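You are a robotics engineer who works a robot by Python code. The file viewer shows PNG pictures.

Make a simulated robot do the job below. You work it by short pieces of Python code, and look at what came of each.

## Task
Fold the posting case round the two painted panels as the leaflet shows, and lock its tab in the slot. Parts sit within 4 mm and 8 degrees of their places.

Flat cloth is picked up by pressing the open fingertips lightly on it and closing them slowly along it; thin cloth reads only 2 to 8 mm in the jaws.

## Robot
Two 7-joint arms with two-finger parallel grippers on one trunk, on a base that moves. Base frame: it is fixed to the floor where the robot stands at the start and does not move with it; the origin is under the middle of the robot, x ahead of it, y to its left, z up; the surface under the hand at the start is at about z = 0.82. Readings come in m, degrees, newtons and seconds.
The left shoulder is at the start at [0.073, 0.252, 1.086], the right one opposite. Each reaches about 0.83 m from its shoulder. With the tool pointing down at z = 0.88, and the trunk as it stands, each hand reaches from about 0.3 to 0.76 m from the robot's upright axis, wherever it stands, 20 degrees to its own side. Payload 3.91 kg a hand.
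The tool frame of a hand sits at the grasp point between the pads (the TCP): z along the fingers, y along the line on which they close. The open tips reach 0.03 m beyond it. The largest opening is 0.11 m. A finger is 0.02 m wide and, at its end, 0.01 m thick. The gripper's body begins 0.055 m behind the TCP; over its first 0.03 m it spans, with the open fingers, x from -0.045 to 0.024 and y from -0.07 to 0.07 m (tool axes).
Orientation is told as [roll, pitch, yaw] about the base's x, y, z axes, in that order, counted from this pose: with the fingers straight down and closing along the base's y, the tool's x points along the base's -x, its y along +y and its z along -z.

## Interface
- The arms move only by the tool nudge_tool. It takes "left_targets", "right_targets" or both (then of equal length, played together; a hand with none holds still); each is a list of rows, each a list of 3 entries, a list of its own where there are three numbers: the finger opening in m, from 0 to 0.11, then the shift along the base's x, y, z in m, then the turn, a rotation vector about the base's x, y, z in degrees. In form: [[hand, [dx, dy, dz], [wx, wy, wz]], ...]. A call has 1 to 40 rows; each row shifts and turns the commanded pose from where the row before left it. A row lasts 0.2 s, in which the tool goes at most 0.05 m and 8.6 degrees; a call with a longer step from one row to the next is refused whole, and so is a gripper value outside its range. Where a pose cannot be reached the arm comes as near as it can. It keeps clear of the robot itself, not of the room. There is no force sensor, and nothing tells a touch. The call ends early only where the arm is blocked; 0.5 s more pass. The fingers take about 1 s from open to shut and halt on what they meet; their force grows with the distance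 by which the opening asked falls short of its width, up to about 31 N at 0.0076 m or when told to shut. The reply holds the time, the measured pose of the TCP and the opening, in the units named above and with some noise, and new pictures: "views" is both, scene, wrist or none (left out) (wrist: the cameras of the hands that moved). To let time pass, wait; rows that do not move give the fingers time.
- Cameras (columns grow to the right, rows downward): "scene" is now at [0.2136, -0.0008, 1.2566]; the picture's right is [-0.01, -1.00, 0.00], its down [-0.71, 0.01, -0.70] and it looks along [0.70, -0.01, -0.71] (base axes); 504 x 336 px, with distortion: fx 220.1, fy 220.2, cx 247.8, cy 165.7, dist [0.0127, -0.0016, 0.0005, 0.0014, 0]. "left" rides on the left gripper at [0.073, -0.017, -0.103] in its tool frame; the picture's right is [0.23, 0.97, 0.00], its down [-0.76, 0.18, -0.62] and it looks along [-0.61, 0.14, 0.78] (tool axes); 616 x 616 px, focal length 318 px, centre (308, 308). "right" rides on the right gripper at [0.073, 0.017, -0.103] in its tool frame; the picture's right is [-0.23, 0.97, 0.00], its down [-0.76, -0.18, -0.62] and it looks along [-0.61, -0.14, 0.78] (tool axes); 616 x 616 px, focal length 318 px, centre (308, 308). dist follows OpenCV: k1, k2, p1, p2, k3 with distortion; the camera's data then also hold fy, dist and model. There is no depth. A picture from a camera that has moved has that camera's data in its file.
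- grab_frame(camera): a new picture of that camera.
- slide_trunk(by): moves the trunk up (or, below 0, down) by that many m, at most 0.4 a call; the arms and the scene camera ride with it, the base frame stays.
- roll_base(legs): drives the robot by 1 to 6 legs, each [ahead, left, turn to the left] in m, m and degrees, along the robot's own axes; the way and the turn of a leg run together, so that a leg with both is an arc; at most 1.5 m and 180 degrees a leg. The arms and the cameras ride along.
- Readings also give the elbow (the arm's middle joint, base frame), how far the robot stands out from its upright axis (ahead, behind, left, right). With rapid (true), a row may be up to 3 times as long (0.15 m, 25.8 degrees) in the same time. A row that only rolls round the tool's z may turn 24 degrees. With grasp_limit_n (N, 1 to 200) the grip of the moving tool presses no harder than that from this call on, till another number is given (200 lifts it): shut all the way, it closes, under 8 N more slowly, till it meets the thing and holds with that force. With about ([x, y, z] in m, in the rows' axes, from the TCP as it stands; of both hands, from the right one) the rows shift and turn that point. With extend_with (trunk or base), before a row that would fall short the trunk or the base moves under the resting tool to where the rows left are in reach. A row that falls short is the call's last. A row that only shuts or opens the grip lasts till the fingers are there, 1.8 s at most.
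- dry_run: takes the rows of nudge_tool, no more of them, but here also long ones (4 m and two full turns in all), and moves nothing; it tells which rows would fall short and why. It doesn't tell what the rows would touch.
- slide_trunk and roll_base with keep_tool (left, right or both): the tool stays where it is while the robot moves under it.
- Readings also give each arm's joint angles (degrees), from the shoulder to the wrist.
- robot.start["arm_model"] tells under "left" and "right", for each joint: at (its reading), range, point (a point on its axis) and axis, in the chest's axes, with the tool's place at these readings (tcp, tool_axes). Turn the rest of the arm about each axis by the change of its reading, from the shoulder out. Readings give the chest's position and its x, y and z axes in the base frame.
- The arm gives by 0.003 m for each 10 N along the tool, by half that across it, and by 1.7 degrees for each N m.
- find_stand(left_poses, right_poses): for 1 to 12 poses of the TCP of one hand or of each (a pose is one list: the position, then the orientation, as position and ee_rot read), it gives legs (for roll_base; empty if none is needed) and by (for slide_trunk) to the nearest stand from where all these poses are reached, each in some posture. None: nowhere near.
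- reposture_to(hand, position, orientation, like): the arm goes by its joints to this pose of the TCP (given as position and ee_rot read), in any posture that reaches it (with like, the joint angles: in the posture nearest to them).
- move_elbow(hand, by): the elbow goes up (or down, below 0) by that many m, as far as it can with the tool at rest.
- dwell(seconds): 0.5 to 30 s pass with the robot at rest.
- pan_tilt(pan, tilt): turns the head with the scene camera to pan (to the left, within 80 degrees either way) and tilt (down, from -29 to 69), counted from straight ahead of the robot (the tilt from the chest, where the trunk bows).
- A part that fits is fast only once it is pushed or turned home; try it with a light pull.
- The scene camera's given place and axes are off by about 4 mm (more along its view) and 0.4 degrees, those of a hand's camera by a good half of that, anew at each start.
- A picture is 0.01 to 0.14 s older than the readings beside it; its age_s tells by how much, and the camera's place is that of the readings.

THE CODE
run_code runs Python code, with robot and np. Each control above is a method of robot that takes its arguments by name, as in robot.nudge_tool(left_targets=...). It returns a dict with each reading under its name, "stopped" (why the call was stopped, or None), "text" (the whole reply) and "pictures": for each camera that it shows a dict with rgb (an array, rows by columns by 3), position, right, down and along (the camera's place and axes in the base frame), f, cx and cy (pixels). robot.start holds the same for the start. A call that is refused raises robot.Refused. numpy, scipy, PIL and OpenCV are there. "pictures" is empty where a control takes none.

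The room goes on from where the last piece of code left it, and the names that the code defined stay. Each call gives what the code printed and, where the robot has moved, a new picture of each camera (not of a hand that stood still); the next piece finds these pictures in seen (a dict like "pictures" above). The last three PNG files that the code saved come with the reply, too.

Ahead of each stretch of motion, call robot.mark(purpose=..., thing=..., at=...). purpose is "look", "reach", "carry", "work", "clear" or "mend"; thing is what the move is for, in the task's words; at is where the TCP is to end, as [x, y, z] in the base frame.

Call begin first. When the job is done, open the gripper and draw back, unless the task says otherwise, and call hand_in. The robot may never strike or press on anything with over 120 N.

Request:
begin()

```text
The code runs in /workdir/runs/start0.
time_s: 0.0
left_position: [0.3377, 0.1364, 1.085]
left_ee_rot: [0.0, 0.0, 0.0]
left_width: 0.1099
left_joint angles: [138.8, 37.3, -70.8, 125.7, 120.2, -104.7, 94.9]
left_elbow: [0.3405, 0.4335, 1.183]
right_position: [0.3856, -0.1969, 1.1006]
right_ee_rot: [0.0, 0.0, 0.0]
right_width: 0.1097
right_joint angles: [132.0, 43.9, -63.2, 118.9, -64.1, 115.2, -97.1]
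right_elbow: [0.3239, -0.4663, 1.1509]
trunk travel left (down, up): [-0.35, 0.164]
robot x, y, heading: [-0.0007, -0.0033, -0.2]
stands out: [0.433, 0.306, 0.502, 0.538]
chest position: [0.0552, 0.0013, 1.0959]
chest axes: [[0.8595, 0.0, -0.5112], [0.0, 1.0, 0.0], [0.5112, 0.0, 0.8595]]
head pan, tilt: [-0.6, 45.6]
at 0 s; pictures: scene, right, left
```

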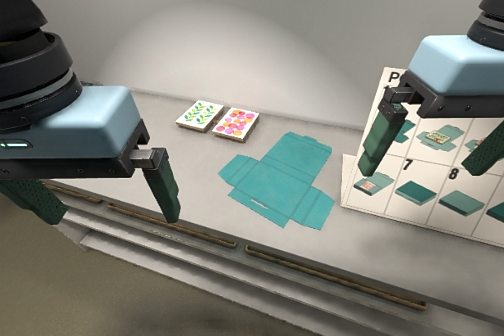

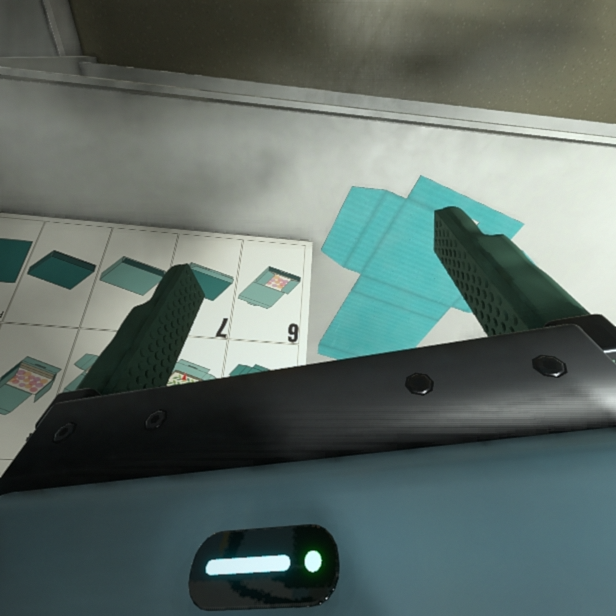

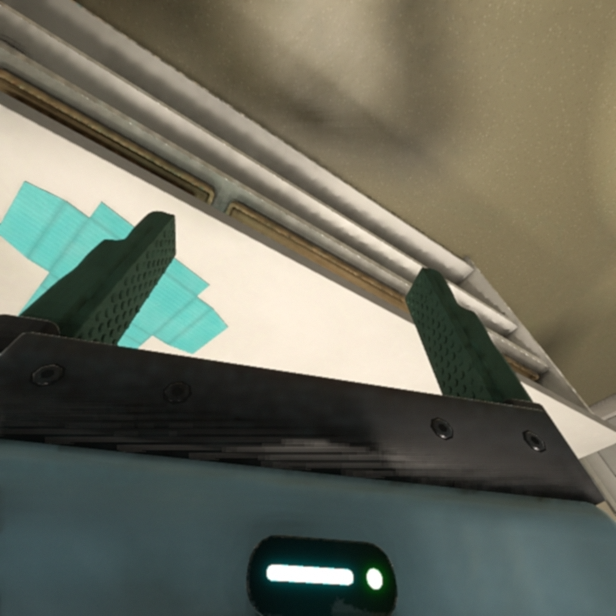

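```python
import json, cv2
from PIL import Image
print(robot.start.keys())
for k,v in robot.start.items():
    if k not in ('pictures','text'): print(k, v)
for c,p in robot.start['pictures'].items():
    print(c,{k:v for k,v in p.items() if k!='rgb'})
def up(img, box=None, s=3, name='a.png'):
    im=Image.fromarray(img)
    if box: im=im.crop(box)
    im=im.resize((int(im.width*s),int(im.height*s)),Image.BICUBIC)
    im.save(name); return im
P=robot.start['pictures']
up(P['scene']['rgb'],None,3,'a.png')
up(P['right']['rgb'],(0,150,560,480),2.6,'b.png')
print([m for m in dir(robot) if not m.startswith('_')])
```

```text
dict_keys(['stopped', 'text', 'time_s', 'left_position', 'left_ee_rot', 'left_width', 'left_joint angles', 'left_elbow', 'right_position', 'right_ee_rot', 'right_width', 'right_joint angles', 'right_elbow', 'trunk travel left (down, up)', 'robot x, y, heading', 'stands out', 'chest position', 'chest axes', 'head pan, tilt', 'pictures', 'arm_model'])
stopped None
time_s 0.0
left_position [0.3377, 0.1364, 1.085]
left_ee_rot [0.0, 0.0, 0.0]
left_width 0.1099
left_joint angles [138.8, 37.3, -70.8, 125.7, 120.2, -104.7, 94.9]
left_elbow [0.3405, 0.4335, 1.183]
right_position [0.3856, -0.1969, 1.1006]
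right_ee_rot [0.0, 0.0, 0.0]
right_width 0.1097
right_joint angles [132.0, 43.9, -63.2, 118.9, -64.1, 115.2, -97.1]
right_elbow [0.3239, -0.4663, 1.1509]
trunk travel left (down, up) [-0.35, 0.164]
robot x, y, heading [-0.0007, -0.0033, -0.2]
stands out [0.433, 0.306, 0.502, 0.538]
chest position [0.0552, 0.0013, 1.0959]
chest axes [[0.8595, 0.0, -0.5112], [0.0, 1.0, 0.0], [0.5112, 0.0, 0.8595]]
head pan, tilt [-0.6, 45.6]
arm_model {'left': {'at': [138.84, 37.26, -70.8, 125.66, 120.24, -104.75, 94.88], 'range': [[-66.0, 170.0], [-23.0, 147.0], [-147.0, 147.0], [2.0, 144.0], [-164.0, 164.0], [-115.0, 115.0], [-172.0, 172.0]], 'point': [[0.02, 0.182, 0.0], [0.02, 0.252, 0.0], [0.0723, 0.3124, 0.0598], [0.1982, 0.4309, 0.2188], [0.1935, 0.3378, 0.2621], [0.1515, 0.1365, 0.2989], [0.1796, 0.1366, 0.2516]], 'axis': [[0.0, -1.0, 0.0], [-0.7529, 0.0, 0.6581], [-0.5238, -0.6054, -0.5992], [0.8421, -0.2618, -0.4716], [0.2008, 0.9636, -0.1763], [-0.8566, 0.0854, -0.5089], [-0.5108, -0.0004, 0.8597]], 'slides': [False, False, False, False, False, False, False], 'tcp': [0.2486, 0.1366, 0.1356], 'tool_axes': [[-0.8597, 0.0004, -0.5108], [0.0001, 1.0, 0.0006], [0.5108, 0.0004, -0.8597]]}, 'right': {'at': [131.97, 43.87, -63.16, 118.89, -64.14, 115.16, -97.14], 'range': [[-66.0, 170.0], [-23.0, 147.0], [-147.0, 147.0], [2.0, 144.0], [-164.0, 164.0], [-115.0, 115.0], [-172.0, 172.0]], 'point': [[0.02, -0.182, 0.0], [0.02, -0.252, 0.0], [0.0735, -0.3212, 0.0481], [0.2031, -0.4633, 0.1829], [0.2076, -0.384, 0.248], [0.1824, -0.1964, 0.3364], [0.2105, -0.1963, 0.2892]], 'axis': [[0.0, -1.0, 0.0], [0.6687, 0.0, -0.7435], [0.536, -0.693, 0.4821], [-0.8293, -0.3255, 0.4541], [-0.1208, 0.898, 0.4231], [-0.8526, 0.1244, -0.5075], [0.5115, 0.0002, -0.8593]], 'slides': [False, False, False, False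, False, False, False], 'tcp': [0.2796, -0.1963, 0.1731], 'tool_axes': [[-0.8593, 0.0001, -0.5115], [0.0, 1.0, 0.0002], [0.5115, 0.0002, -0.8593]]}}
scene {'position': array([ 2.1360e-01, -8.0000e-04,  1.2566e+00]), 'right': array([-0.0106, -0.9999,  0.    ]), 'down': array([-0.7141,  0.0076, -0.7   ]), 'along': array([ 0.6999, -0.0074, -0.7142]), 'f': 220.1, 'cx': 247.8, 'cy': 165.7, 'fy': 220.2, 'dist': array([ 0.0127, -0.0016,  0.0005,  0.0014,  0.    ]), 'model': 'radial', 'age_s': 0.039}
right {'position': array([ 0.3117, -0.179 ,  1.2045]), 'right': array([0.2267, 0.9739, 0.0015]), 'down': array([ 0.7617, -0.1782,  0.623 ]), 'along': array([ 0.607 , -0.14  , -0.7823]), 'f': 317.5, 'cx': 308.0, 'cy': 308.0, 'age_s': 0.039}
left {'position': array([0.2648, 0.1191, 1.1885]), 'right': array([-0.2272,  0.9738,  0.0017]), 'down': array([0.7625, 0.1768, 0.6224]), 'along': array([ 0.6059,  0.1427, -0.7827]), 'f': 317.5, 'cx': 308.0, 'cy': 308.0, 'age_s': 0.043}
['Refused', 'start']
at 0 s; pictures: a.png, b.png
```

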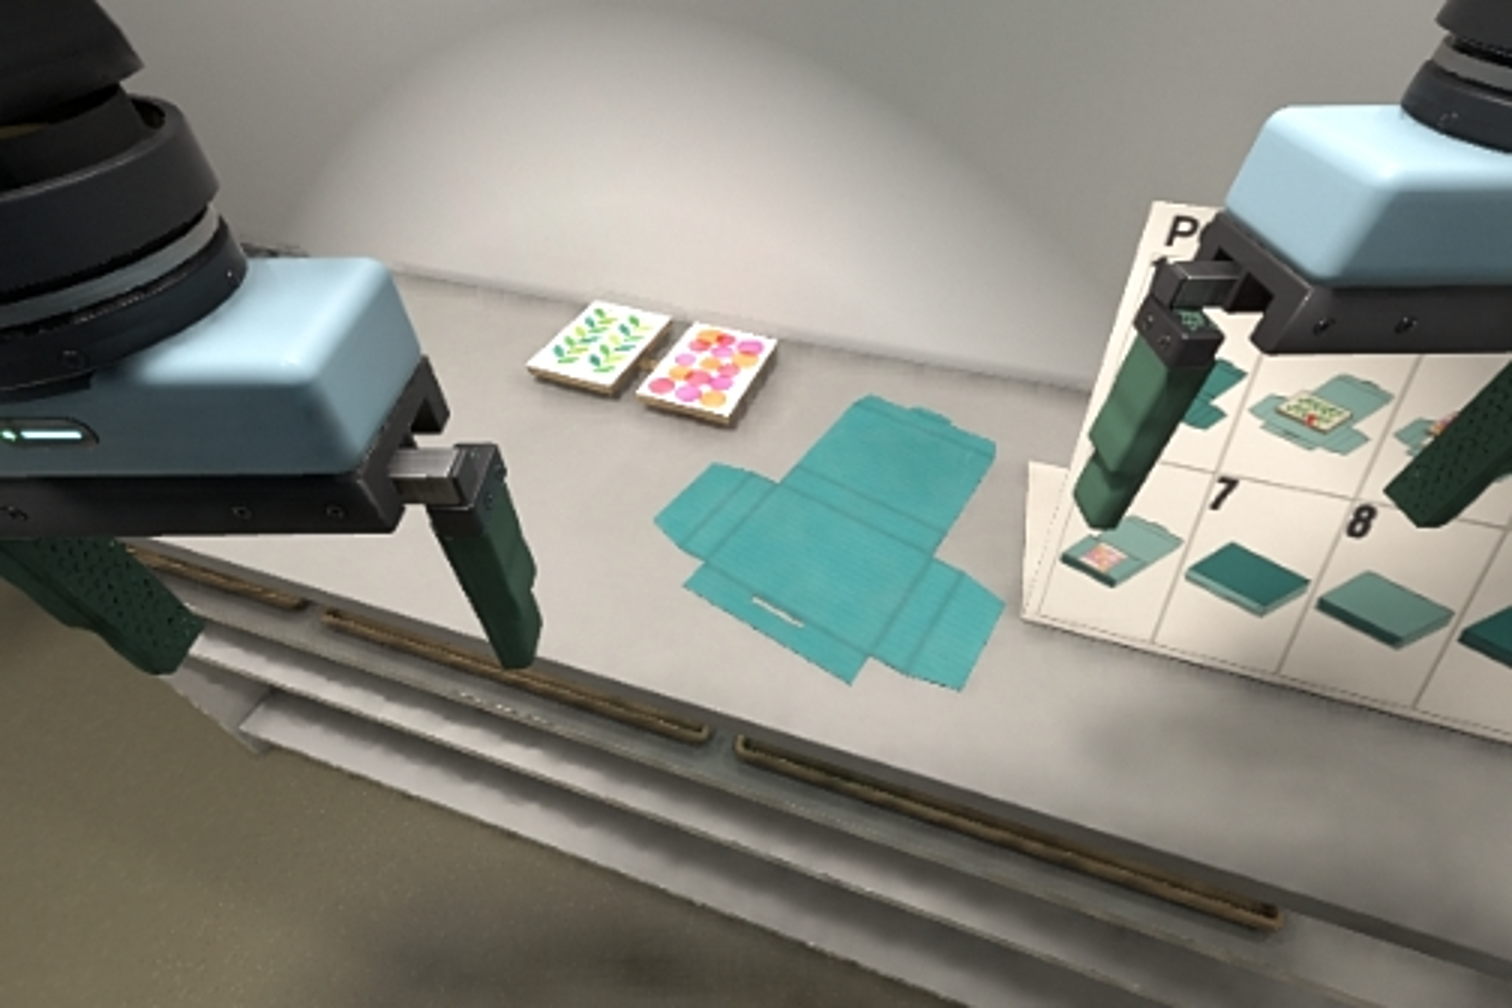

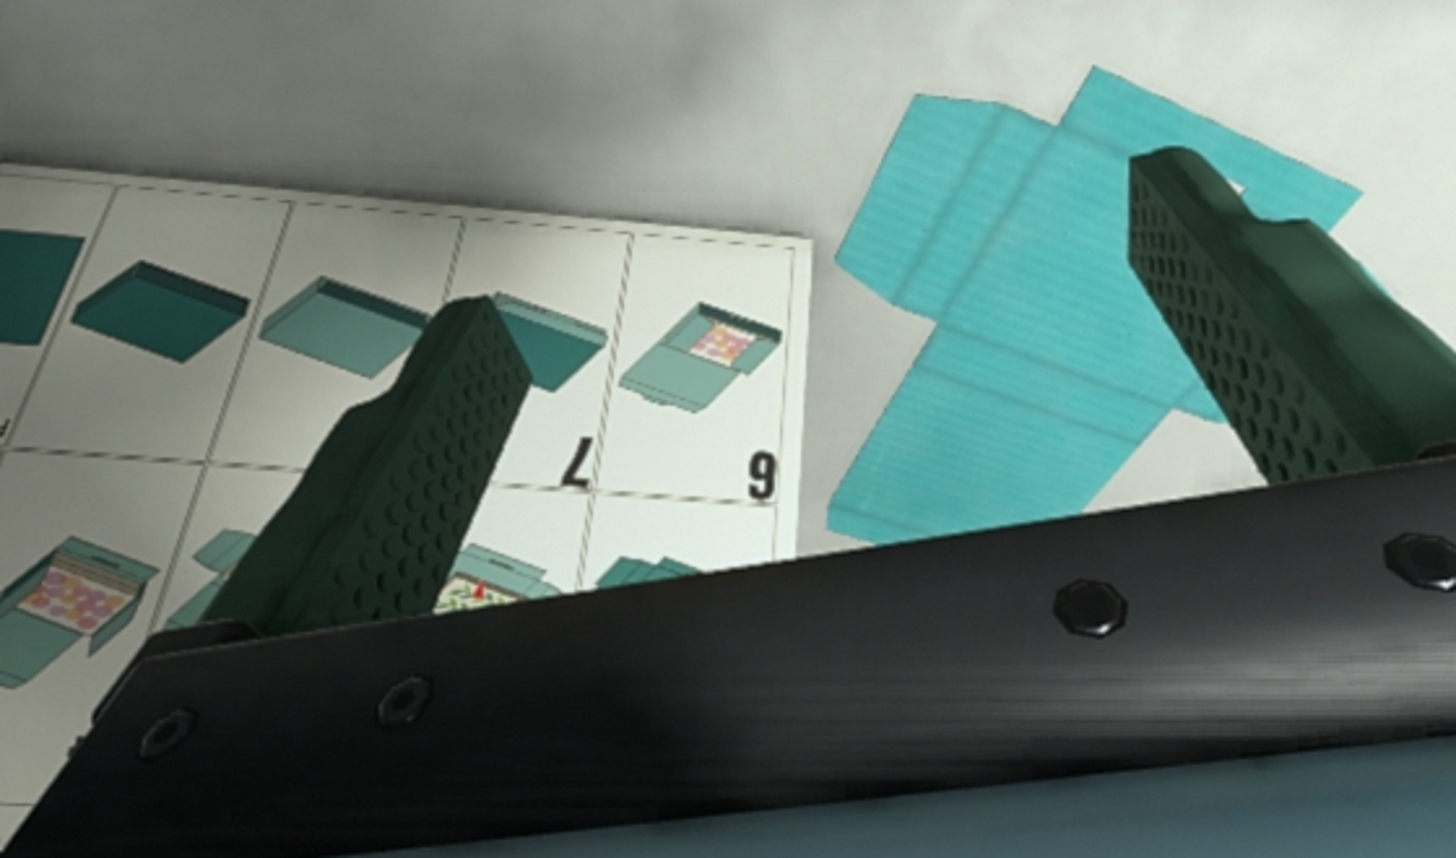

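```python
from scipy.spatial.transform import Rotation as Rot
def ray(p,u,v):
    if 'dist' in p and p['dist'] is not None:
        K=np.array([[p['f'],0,p['cx']],[0,p.get('fy',p['f']),p['cy']],[0,0,1]])
        x,y=cv2.undistortPoints(np.array([[[u,v]]],float),K,np.array(p['dist'],float))[0,0]
    else:
        x,y=(u-p['cx'])/p['f'],(v-p['cy'])/p['f']
    d=np.array(p['along'])+x*np.array(p['right'])+y*np.array(p['down'])
    return np.array(p['position'],float),d/np.linalg.norm(d)
def onz(p,u,v,z):
    o,d=ray(p,u,v); return o+d*(z-o[2])/d[2]
def proj(p,X):
    X=np.atleast_2d(np.array(X,float))-np.array(p['position'])
    c=np.stack([X@np.array(p['right']),X@np.array(p['down']),X@np.array(p['along'])],1)
    x=c[:,0]/c[:,2]; y=c[:,1]/c[:,2]
    if 'dist' in p and p['dist'] is not None:
        k1,k2,p1,p2,k3=p['dist']; r2=x*x+y*y
        rad=1+k1*r2+k2*r2**2+k3*r2**3
        x,y=x*rad+2*p1*x*y+p2*(r2+2*x*x), y*rad+p1*(r2+2*y*y)+2*p2*x*y
    return np.stack([p['cx']+p['f']*x,p['cy']+p.get('fy',p['f'])*y],1)
def tri(obs):
    A=np.zeros((3,3));b=np.zeros(3);rs=[]
    for p,u,v in obs:
        o,d=ray(p,u,v);M=np.eye(3)-np.outer(d,d);A+=M;b+=M@o;rs.append((o,M))
    X=np.linalg.solve(A,b)
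    return X,[round(float(np.linalg.norm(M@(X-o))),4) for o,M in rs]
np.set_printoptions(precision=4,suppress=True,linewidth=160)
S=P['scene'];R=P['right'];L=P['left']
def s3(u,v): return (S,(u+.5)/3-.5,(v+.5)/3-.5)
def rb(u,v): return (R,(u+.5)/2.6-.5,150+(v+.5)/2.6-.5)
print(tri([s3(852,685),rb(1094,66),(L,102,202)]))
print(tri([s3(962,692),rb(917,94),(L,24,181)]))
print(tri([s3(1004,604),rb(835,258)]))
print(tri([s3(683,586),rb(1363,192),(L,209,285)]))
print(tri([s3(654,519),(L,228,326)]))
print('leaflet',tri([s3(1022,618),rb(812,240)]))
for n,uv in dict(tab=(930,408),lidL=(865,396),lidR=(996,442),p1a=(527,368),p1b=(612,388),p1c=(672,316),p1d=(595,300),p2a=(637,397),p2b=(730,418),p2c=(778,340),p2d=(695,322),e1=(200,560),e2=(1500,940),w1=(400,270),w2=(1090,388)).items():
    print(n,onz(*s3(*uv),0.82))
```

```text
(array([ 0.4444, -0.0788,  0.8312]), [0.0008, 0.0008, 0.0003])
(array([ 0.4378, -0.155 ,  0.8335]), [0.0008, 0.0007, 0.0004])
(array([ 0.5116, -0.2064,  0.8302]), [0.0021, 0.0021])
(array([0.5311, 0.0446, 0.8332]), [0.0002, 0.0004, 0.0002])
(array([0.6066, 0.0745, 0.8284]), [0.0012, 0.0012])
leaflet (array([ 0.4979, -0.2155,  0.832 ]), [0.0017, 0.0017])
tab [ 0.7739 -0.2046  0.82  ]
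lidL [ 0.7958 -0.1383  0.82  ]
lidR [ 0.7179 -0.2593  0.82  ]
p1a [0.8529 0.2418 0.82  ]
p1b [0.8135 0.1394 0.82  ]
p1c [0.9655 0.0831 0.82  ]
p1d [1.0067 0.1867 0.82  ]
p2a [0.7968 0.1101 0.82  ]
p2b [0.7594 0.0086 0.82  ]
p2c [ 0.9085 -0.0487  0.82  ]
p2d [0.9508 0.0534 0.82  ]
e1 [0.5735 0.4553 0.82  ]
e2 [ 0.2957 -0.4183  0.82  ]
w1 [1.0917 0.4704 0.82  ]
w2 [ 0.8071 -0.387   0.82  ]
at 0 s; pictures: none, as the robot has not moved
```

```python
pts=[]
for a,b in [((1217,472),(593,492)),((1155,640),(633,233)),((1280,675),(462,218)),((1415,708),(292,202))]:
    X,e=tri([s3(*a),rb(*b)]);print(X,e);pts.append(X)
pts=np.array(pts)
c=pts.mean(0);n=np.linalg.svd(pts-c)[2][2]; n*=np.sign(n[2]);print(n)
def onp(p,u,v,c,n):
    o,d=ray(p,u,v); return o+d*((c-o)@n)/(d@n)
print(onp(*s3(1153,201),c,n), onp(*s3(1022,618),c,n))
```

```text
[ 0.5345 -0.3218  0.9488] [0.0015, 0.0015]
[ 0.4664 -0.2943  0.8503] [0.0019, 0.0019]
[ 0.4434 -0.3725  0.8429] [0.0014, 0.0014]
[ 0.4166 -0.4416  0.8479] [0.0016, 0.0016]
[-0.7729  0.251   0.5828]
[ 0.6519 -0.2709  1.0827] [ 0.4918 -0.2092  0.8438]
at 0 s; pictures: none, as the robot has not moved
```

```python
robot.mark(purpose="look",thing="leaflet",at=[0.3856,-0.1969,1.1006])
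r=robot.pan_tilt(pan=-42,tilt=38)
print(r['text'])
S1=r['pictures']['scene']
up(S1['rgb'],None,3,'a.png')
```

```text
time_s: 1.5
left_position: [0.3377, 0.1364, 1.085]
left_ee_rot: [0.0, 0.0, 0.0]
left_width: 0.1099
left_joint angles: [138.8, 37.3, -70.8, 125.7, 120.2, -104.7, 94.9]
left_elbow: [0.3405, 0.4335, 1.183]
right_position: [0.3856, -0.1969, 1.1006]
right_ee_rot: [0.0, 0.0, 0.0]
right_width: 0.1097
right_joint angles: [132.0, 43.9, -63.2, 118.9, -64.1, 115.2, -97.1]
right_elbow: [0.3239, -0.4663, 1.1509]
trunk travel left (down, up): [-0.35, 0.164]
robot x, y, heading: [-0.0007, -0.0033, -0.2]
stands out: [0.433, 0.306, 0.502, 0.538]
chest position: [0.0552, 0.0013, 1.0959]
chest axes: [[0.8595, 0.0, -0.5112], [0.0, 1.0, 0.0], [0.5112, 0.0, 0.8595]]
head pan, tilt: [-42.1, 38.0]
at 1 s; pictures: scene, a.png
```

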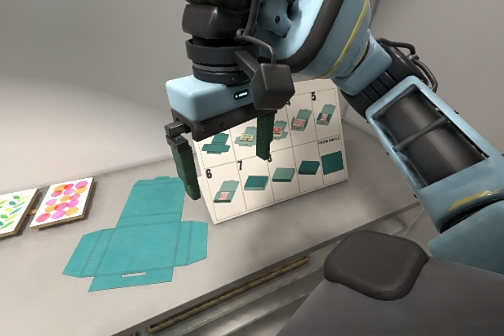

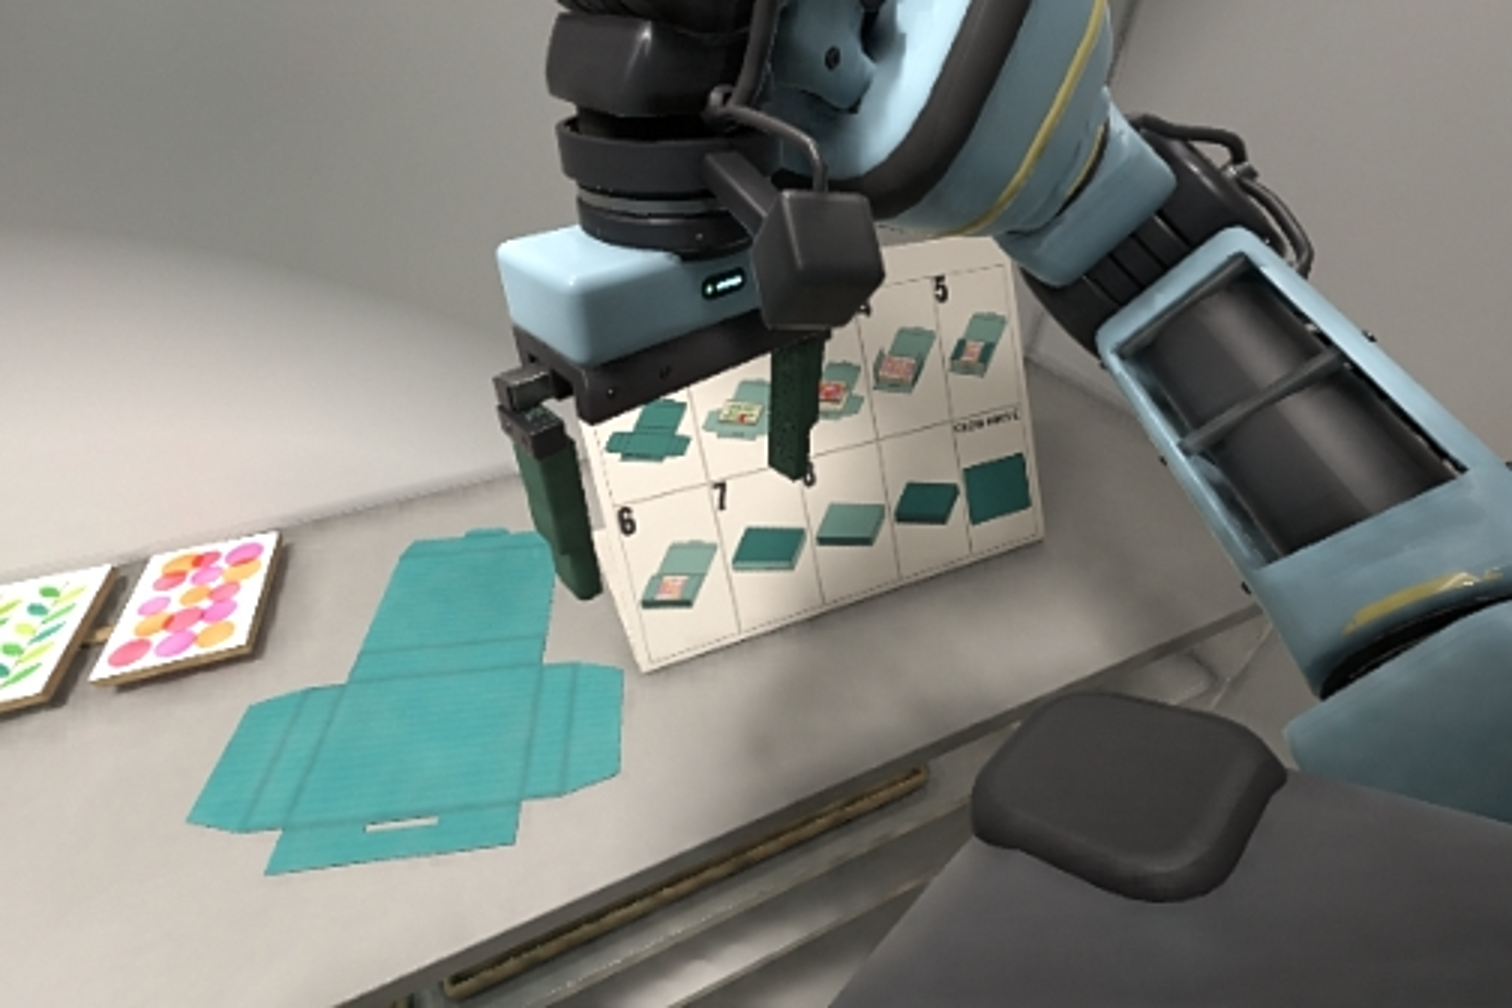

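```python
R0=np.diag([-1.,1,-1])
def e2R(e): return Rot.from_euler('xyz',e,degrees=True).as_matrix()@R0
def R2e(Rm): return Rot.from_matrix(Rm@R0.T).as_euler('xyz',degrees=True)
def rv(v): return Rot.from_rotvec(np.array(v,float),degrees=True).as_matrix()
def Rz(a): return rv([0,0,a])
def Ry(a): return rv([0,a,0])
def Rx(a): return rv([a,0,0])
CMD={h:dict(p=np.array(robot.start[h+'_position']),R=e2R(robot.start[h+'_ee_rot']),w=0.11) for h in('left','right')}
LAST={'r':r}
def seg_n(a,b,vmax,wmax):
    d=np.linalg.norm(b[0]-a[0]); ang=np.degrees(np.linalg.norm(Rot.from_matrix(b[1]@a[1].T).as_rotvec()))
    return max(1,int(np.ceil(max(d/vmax,ang/wmax)-1e-9)))
def interp(a,b,n,wramp=False):
    w=Rot.from_matrix(b[1]@a[1].T).as_rotvec()
    return [(a[0]+(b[0]-a[0])*k/n, Rot.from_rotvec(w*k/n).as_matrix()@a[1], (a[2]+(b[2]-a[2])*k/n) if wramp else b[2]) for k in range(1,n+1)]
def cur(h): return (CMD[h]['p'].copy(),CMD[h]['R'].copy(),CMD[h]['w'])
def path(h,wps,v=0.04,w=8.0,start=None):
    a=start or cur(h); out=[]
    for q in wps:
        b=(np.array(q[0],float) if q[0] is not None else a[0], q[1] if q[1] is not None else a[1], q[2] if q[2] is not None else a[2])
        vv=q[3] if len(q)>3 else v
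        out+=interp(a,b,seg_n(a,b,vv,w)); a=b
    return out
def torows(h,poses):
    a=cur(h); rows=[]
    for b in poses:
        rows.append([float(np.clip(b[2],0,0.11)),[float(x) for x in b[0]-a[0]],[float(x) for x in Rot.from_matrix(b[1]@a[1].T).as_rotvec(degrees=True)]]); a=b
    return rows
def pad(a,b):
    n=max(len(a),len(b)); return a+[a[-1]]*(n-len(a)), b+[b[-1]]*(n-len(b))
def report(r,hs=('left','right')):
    for h in hs:
        p=np.array(r[h+'_position']);Rm=e2R(r[h+'_ee_rot'])
        de=Rot.from_matrix(Rm@CMD[h]['R'].T).as_rotvec(degrees=True)
        print(h,'p',p,'err mm',np.round((p-CMD[h]['p'])*1000,1),'rot',r[h+'_ee_rot'],'err',np.round(de,1),'w',r[h+'_width'],'q',r[h+'_joint angles'],'elb',r[h+'_elbow'])
    print('t',r['time_s'],'stopped',r['stopped'],'chest',r['chest position'])
def go(left=None,right=None,**kw):
    if left and right: left,right=pad(left,right)
    n=len(left or right); r=None
    for i in range(0,n,40):
        args={}
        if left: args['left_targets']=torows('left',left[i:i+40])
        if right: args['right_targets']=torows('right',right[i:i+40])
        r=robot.nudge_tool(**args,**kw); LAST['r']=r
        for h,ps in(('left',left),('right',right)):
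            if ps:
                b=ps[i:i+40][-1]; CMD[h]=dict(p=b[0].copy(),R=b[1].copy(),w=b[2])
        if r['stopped']:
            print('STOPPED',r['text']); break
    report(r,[h for h,ps in(('left',left),('right',right)) if ps])
    return r
def dry(left=None,right=None):
    if left and right: left,right=pad(left,right)
    args={}
    if left: args['left_targets']=torows('left',left)
    if right: args['right_targets']=torows('right',right)
    r=robot.dry_run(**args); print(r['text']); return r
Rl=Rz(-12)@Ry(-38)@R0
print(Rl,R2e(Rl))
pl=path('right',[([0.405,-0.42,1.10],Rl,0.11)])
print(len(pl)); dry(right=pl)
def camof(h,p,Rm):
    s=1 if h=='right' else -1
    return dict(position=p+Rm@np.array([0.073,0.017*s,-0.103]),right=Rm@np.array([-0.2267*s,0.9739,0]),down=Rm@np.array([-0.762,-0.1775*s,-0.6227]),along=Rm@np.array([-0.6065,-0.141*s,0.7825]),f=317.5,cx=308,cy=308)
def s13(u,v): return (S1,(u+.5)/3-.5,(v+.5)/3-.5)
cs=[onp(*s3(1153,201),c,n), onp(*s3(1022,618),c,n),onp(*s13(1045,540),c,n),onp(*s13(1008,232),c,n)]
print(np.array(cs))
for q in pl: print(proj(camof('right',q[0],q[1]),cs).round().tolist())
```

```text
[[-0.7708  0.2079  0.6022]
 [ 0.1638  0.9781 -0.128 ]
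 [-0.6157  0.     -0.788 ]] [ -0. -38. -12.]
6
every row is in reach
[[ 0.6519 -0.2709  1.0827]
 [ 0.4918 -0.2092  0.8438]
 [ 0.3602 -0.6006  0.8379]
 [ 0.5147 -0.6837  1.0786]]
[[339.0, 472.0], [347.0, 206.0], [-17.0, 184.0], [-109.0, 466.0]]
[[379.0, 437.0], [380.0, 164.0], [-8.0, 156.0], [-53.0, 444.0]]
[[417.0, 402.0], [417.0, 115.0], [-2.0, 123.0], [-5.0, 422.0]]
[[456.0, 368.0], [463.0, 54.0], [-2.0, 83.0], [37.0, 401.0]]
[[498.0, 333.0], [524.0, -28.0], [-7.0, 34.0], [74.0, 380.0]]
[[544.0, 296.0], [614.0, -146.0], [-21.0, -31.0], [107.0, 358.0]]
at 1 s; pictures: scene
```

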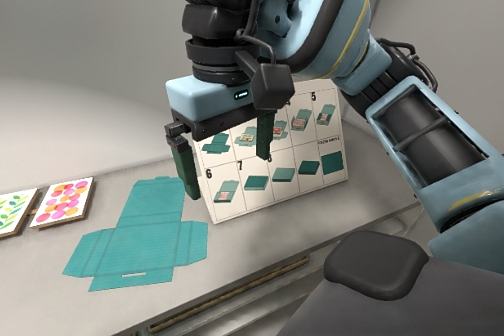

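```python
RlA=Rz(-10)@Ry(-28)@R0
RlB=Rz(-10)@Ry(-52)@R0
pA=np.array([0.395,-0.39,1.09]);pB=np.array([0.425,-0.40,1.125])
for p_,R_ in((pA,RlA),(pB,RlB)): print(proj(camof('right',p_,R_),cs).round().tolist(),(p_-c)@n)
dry(right=path('right',[(pA,RlA,0.11),(pB,RlB,0.11)]))
```

```text
[[512.0, 356.0], [525.0, 13.0], [24.0, 71.0], [83.0, 403.0]] 0.1729109217742012
[[499.0, 223.0], [664.0, -455.0], [-328.0, -308.0], [48.0, 300.0]] 0.1676143462930164
every row is in reach
at 1 s; pictures: scene
```

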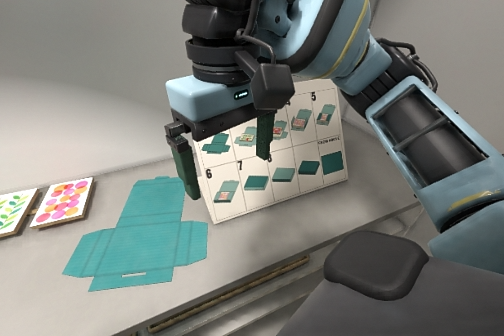

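```python
RlB=Rz(-10)@Ry(-46)@R0; pB=np.array([0.42,-0.40,1.11])
robot.mark(purpose="look",thing="leaflet",at=list(pB))
r=go(right=path('right',[(pA,RlA,0.11)]),views='both')
LA=r['pictures']['right']; S2=r['pictures']['scene']
r=go(right=path('right',[(pB,RlB,0.11)]),views='both')
LB=r['pictures']['right']; S3=r['pictures']['scene']
up(LA['rgb'][::-1,::-1].copy(),(40,200,616,616),2.6,'a.png')
up(LB['rgb'][::-1,::-1].copy(),(0,250,616,616),2.5,'b.png')
```

```text
right p [ 0.3939 -0.3882  1.0913] err mm [-1.1  1.8  1.3] rot [0.2, -28.0, -9.7] err [ 0.2 -0.   0.4] w 0.1097 q [138.6, 84.5, -71.0, 132.4, -87.3, 100.9, -123.7] elb [0.1287, -0.5818, 1.1154]
t 2.9 stopped None chest [0.0556, -0.0002, 1.0984]
right p [ 0.419  -0.3987  1.112 ] err mm [-1.   1.3  2. ] rot [-0.1, -46.2, -10.0] err [-0.1 -0.2 -0.1] w 0.1097 q [136.9, 89.0, -69.9, 137.2, -101.9, 89.5, -124.2] elb [0.1047, -0.5824, 1.1085]
t 4.0 stopped None chest [0.0559, 0.0, 1.0983]
at 4 s; pictures: scene, right, a.png, b.png
```

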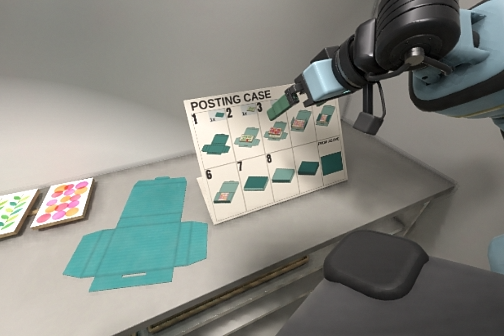

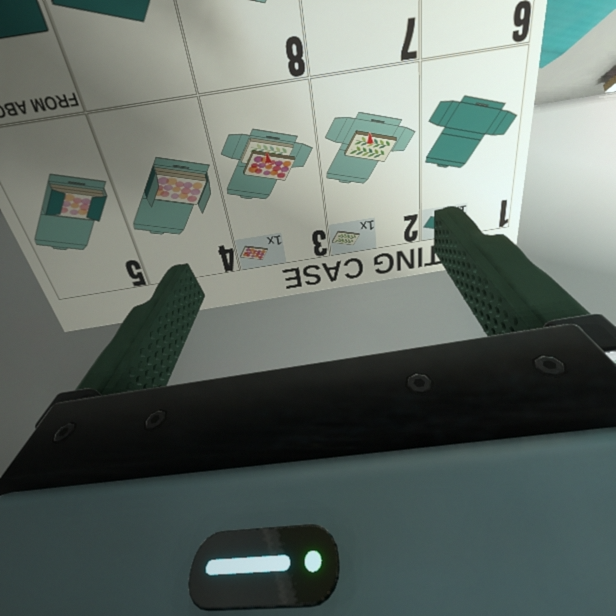

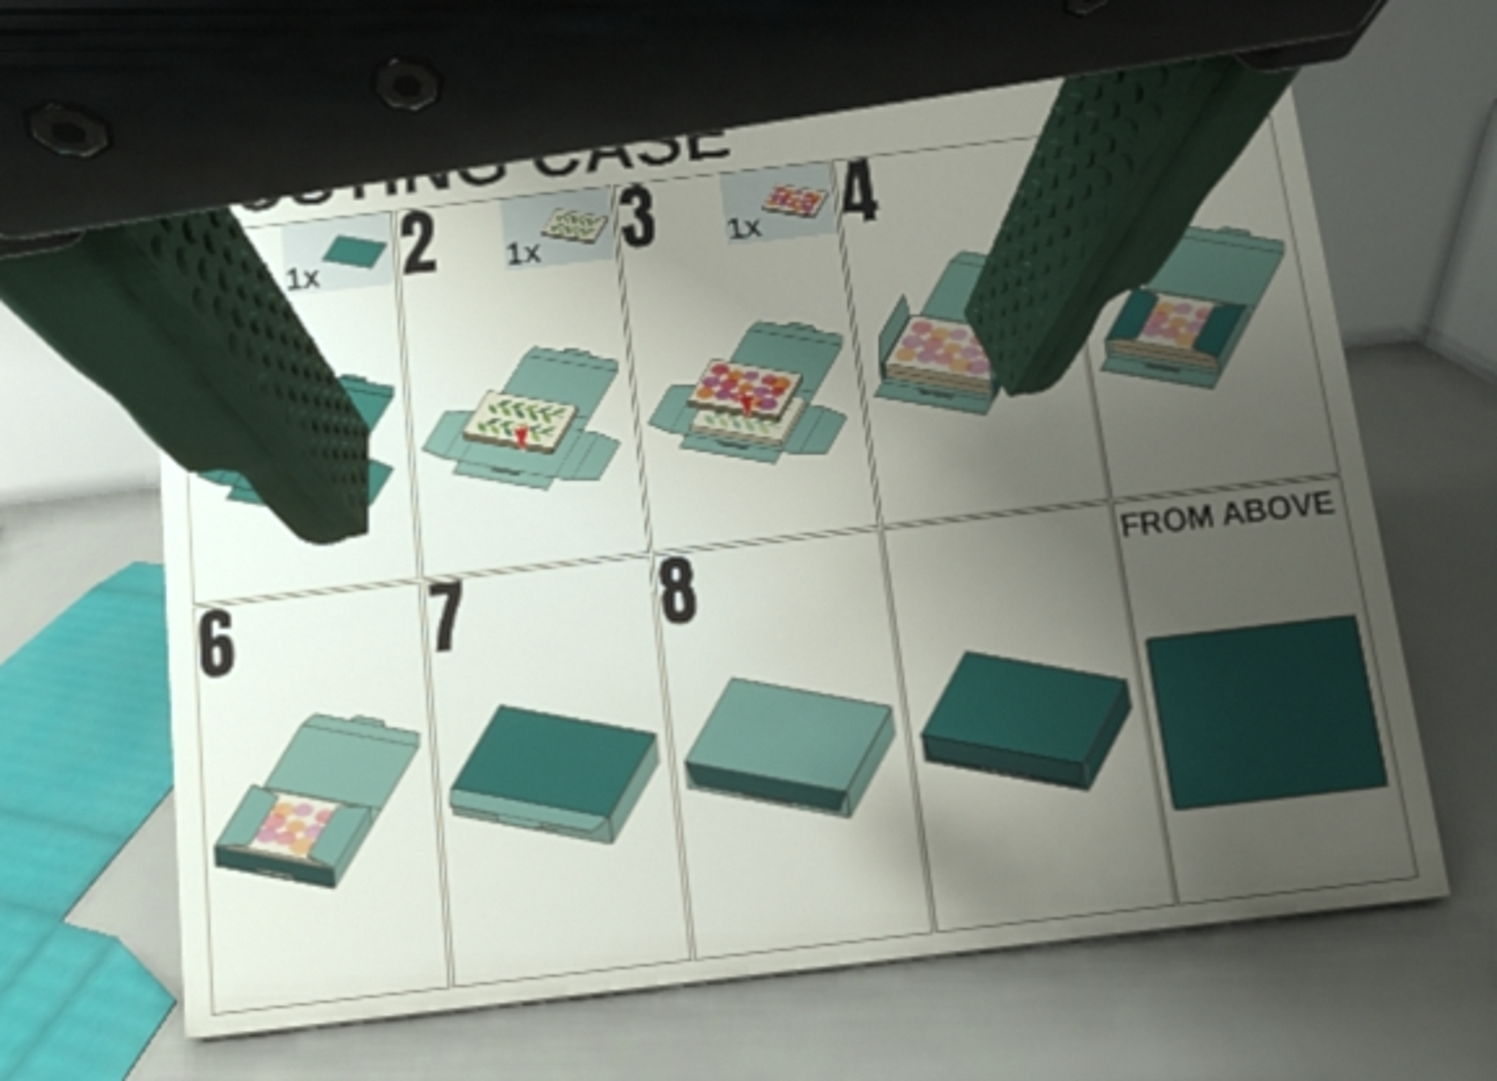

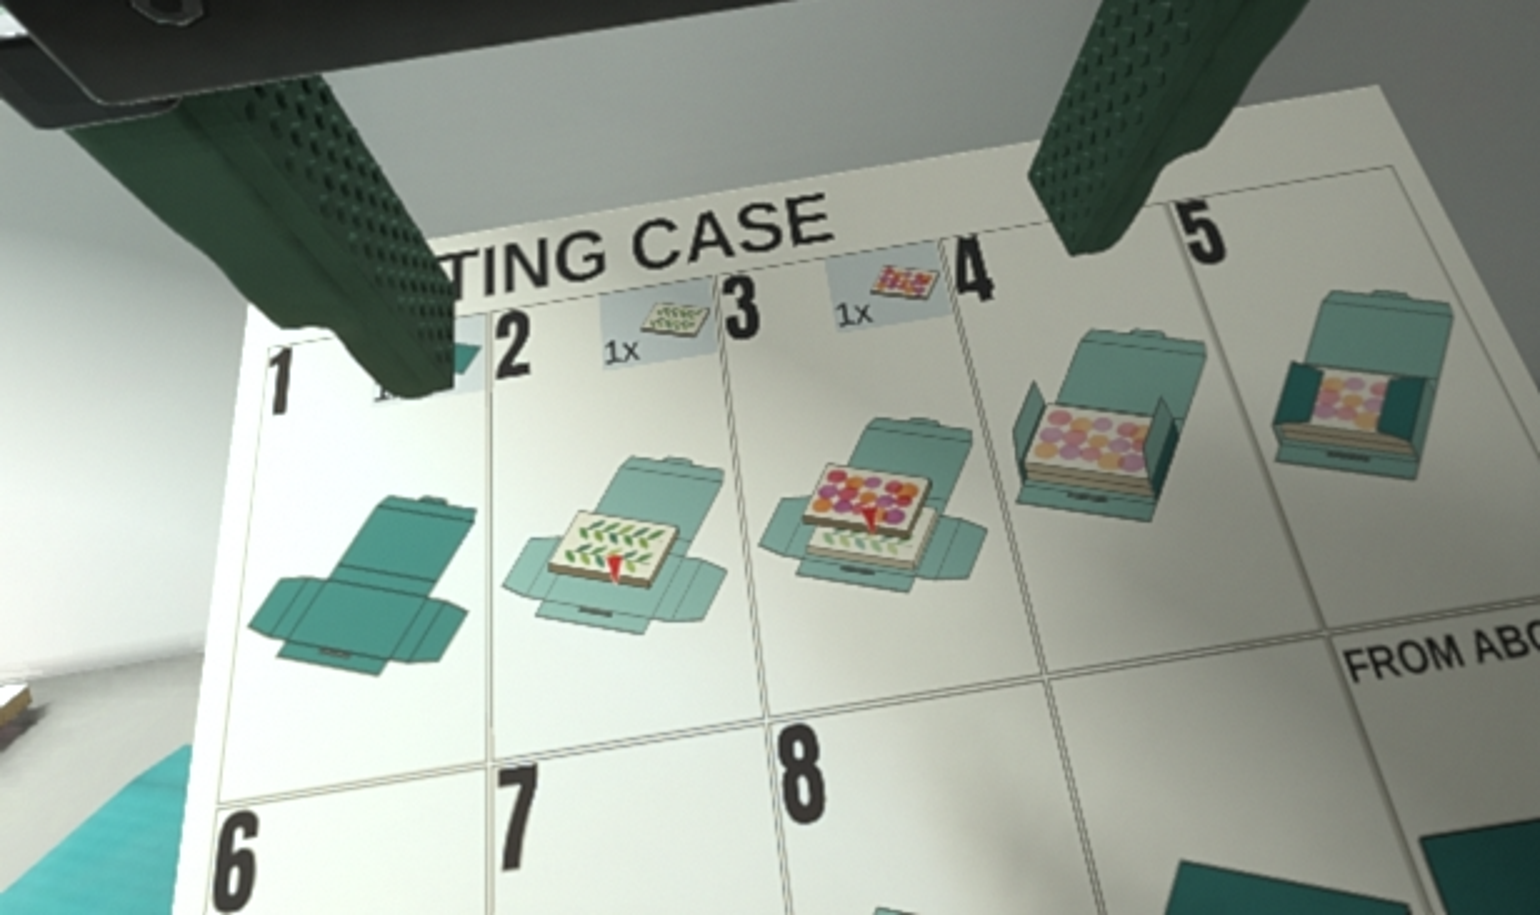

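```python
A=LA['rgb'][::-1,::-1].copy()
def crop(img,box,s): 
    return Image.fromarray(img).crop(box).resize((int((box[2]-box[0])*s),int((box[3]-box[1])*s)),Image.LANCZOS)
def sheet(ims,cols,name):
    w=max(i.width for i in ims);h=max(i.height for i in ims);rows=(len(ims)+cols-1)//cols
    o=Image.new('RGB',(w*cols,h*rows),'white')
    for k,i in enumerate(ims): o.paste(i,((k%cols)*w,(k//cols)*h))
    o.save(name)
sheet([crop(A,(115,465,210,550),8),crop(A,(205,455,300,540),8),crop(A,(297,445,392,530),8),crop(A,(387,435,482,520),8)],2,'a.png')
B=LB['rgb'][::-1,::-1].copy()
sheet([crop(B,(95,435,195,530),7.5),crop(B,(195,420,295,515),7.5),crop(B,(395,372,495,467),7.5),crop(B,(495,355,595,450),7.5)],2,'b.png')
up(S3['rgb'],(0,160,230,300),6.5,'c.png')
```

```text
at 4 s; pictures: a.png, b.png, c.png
```

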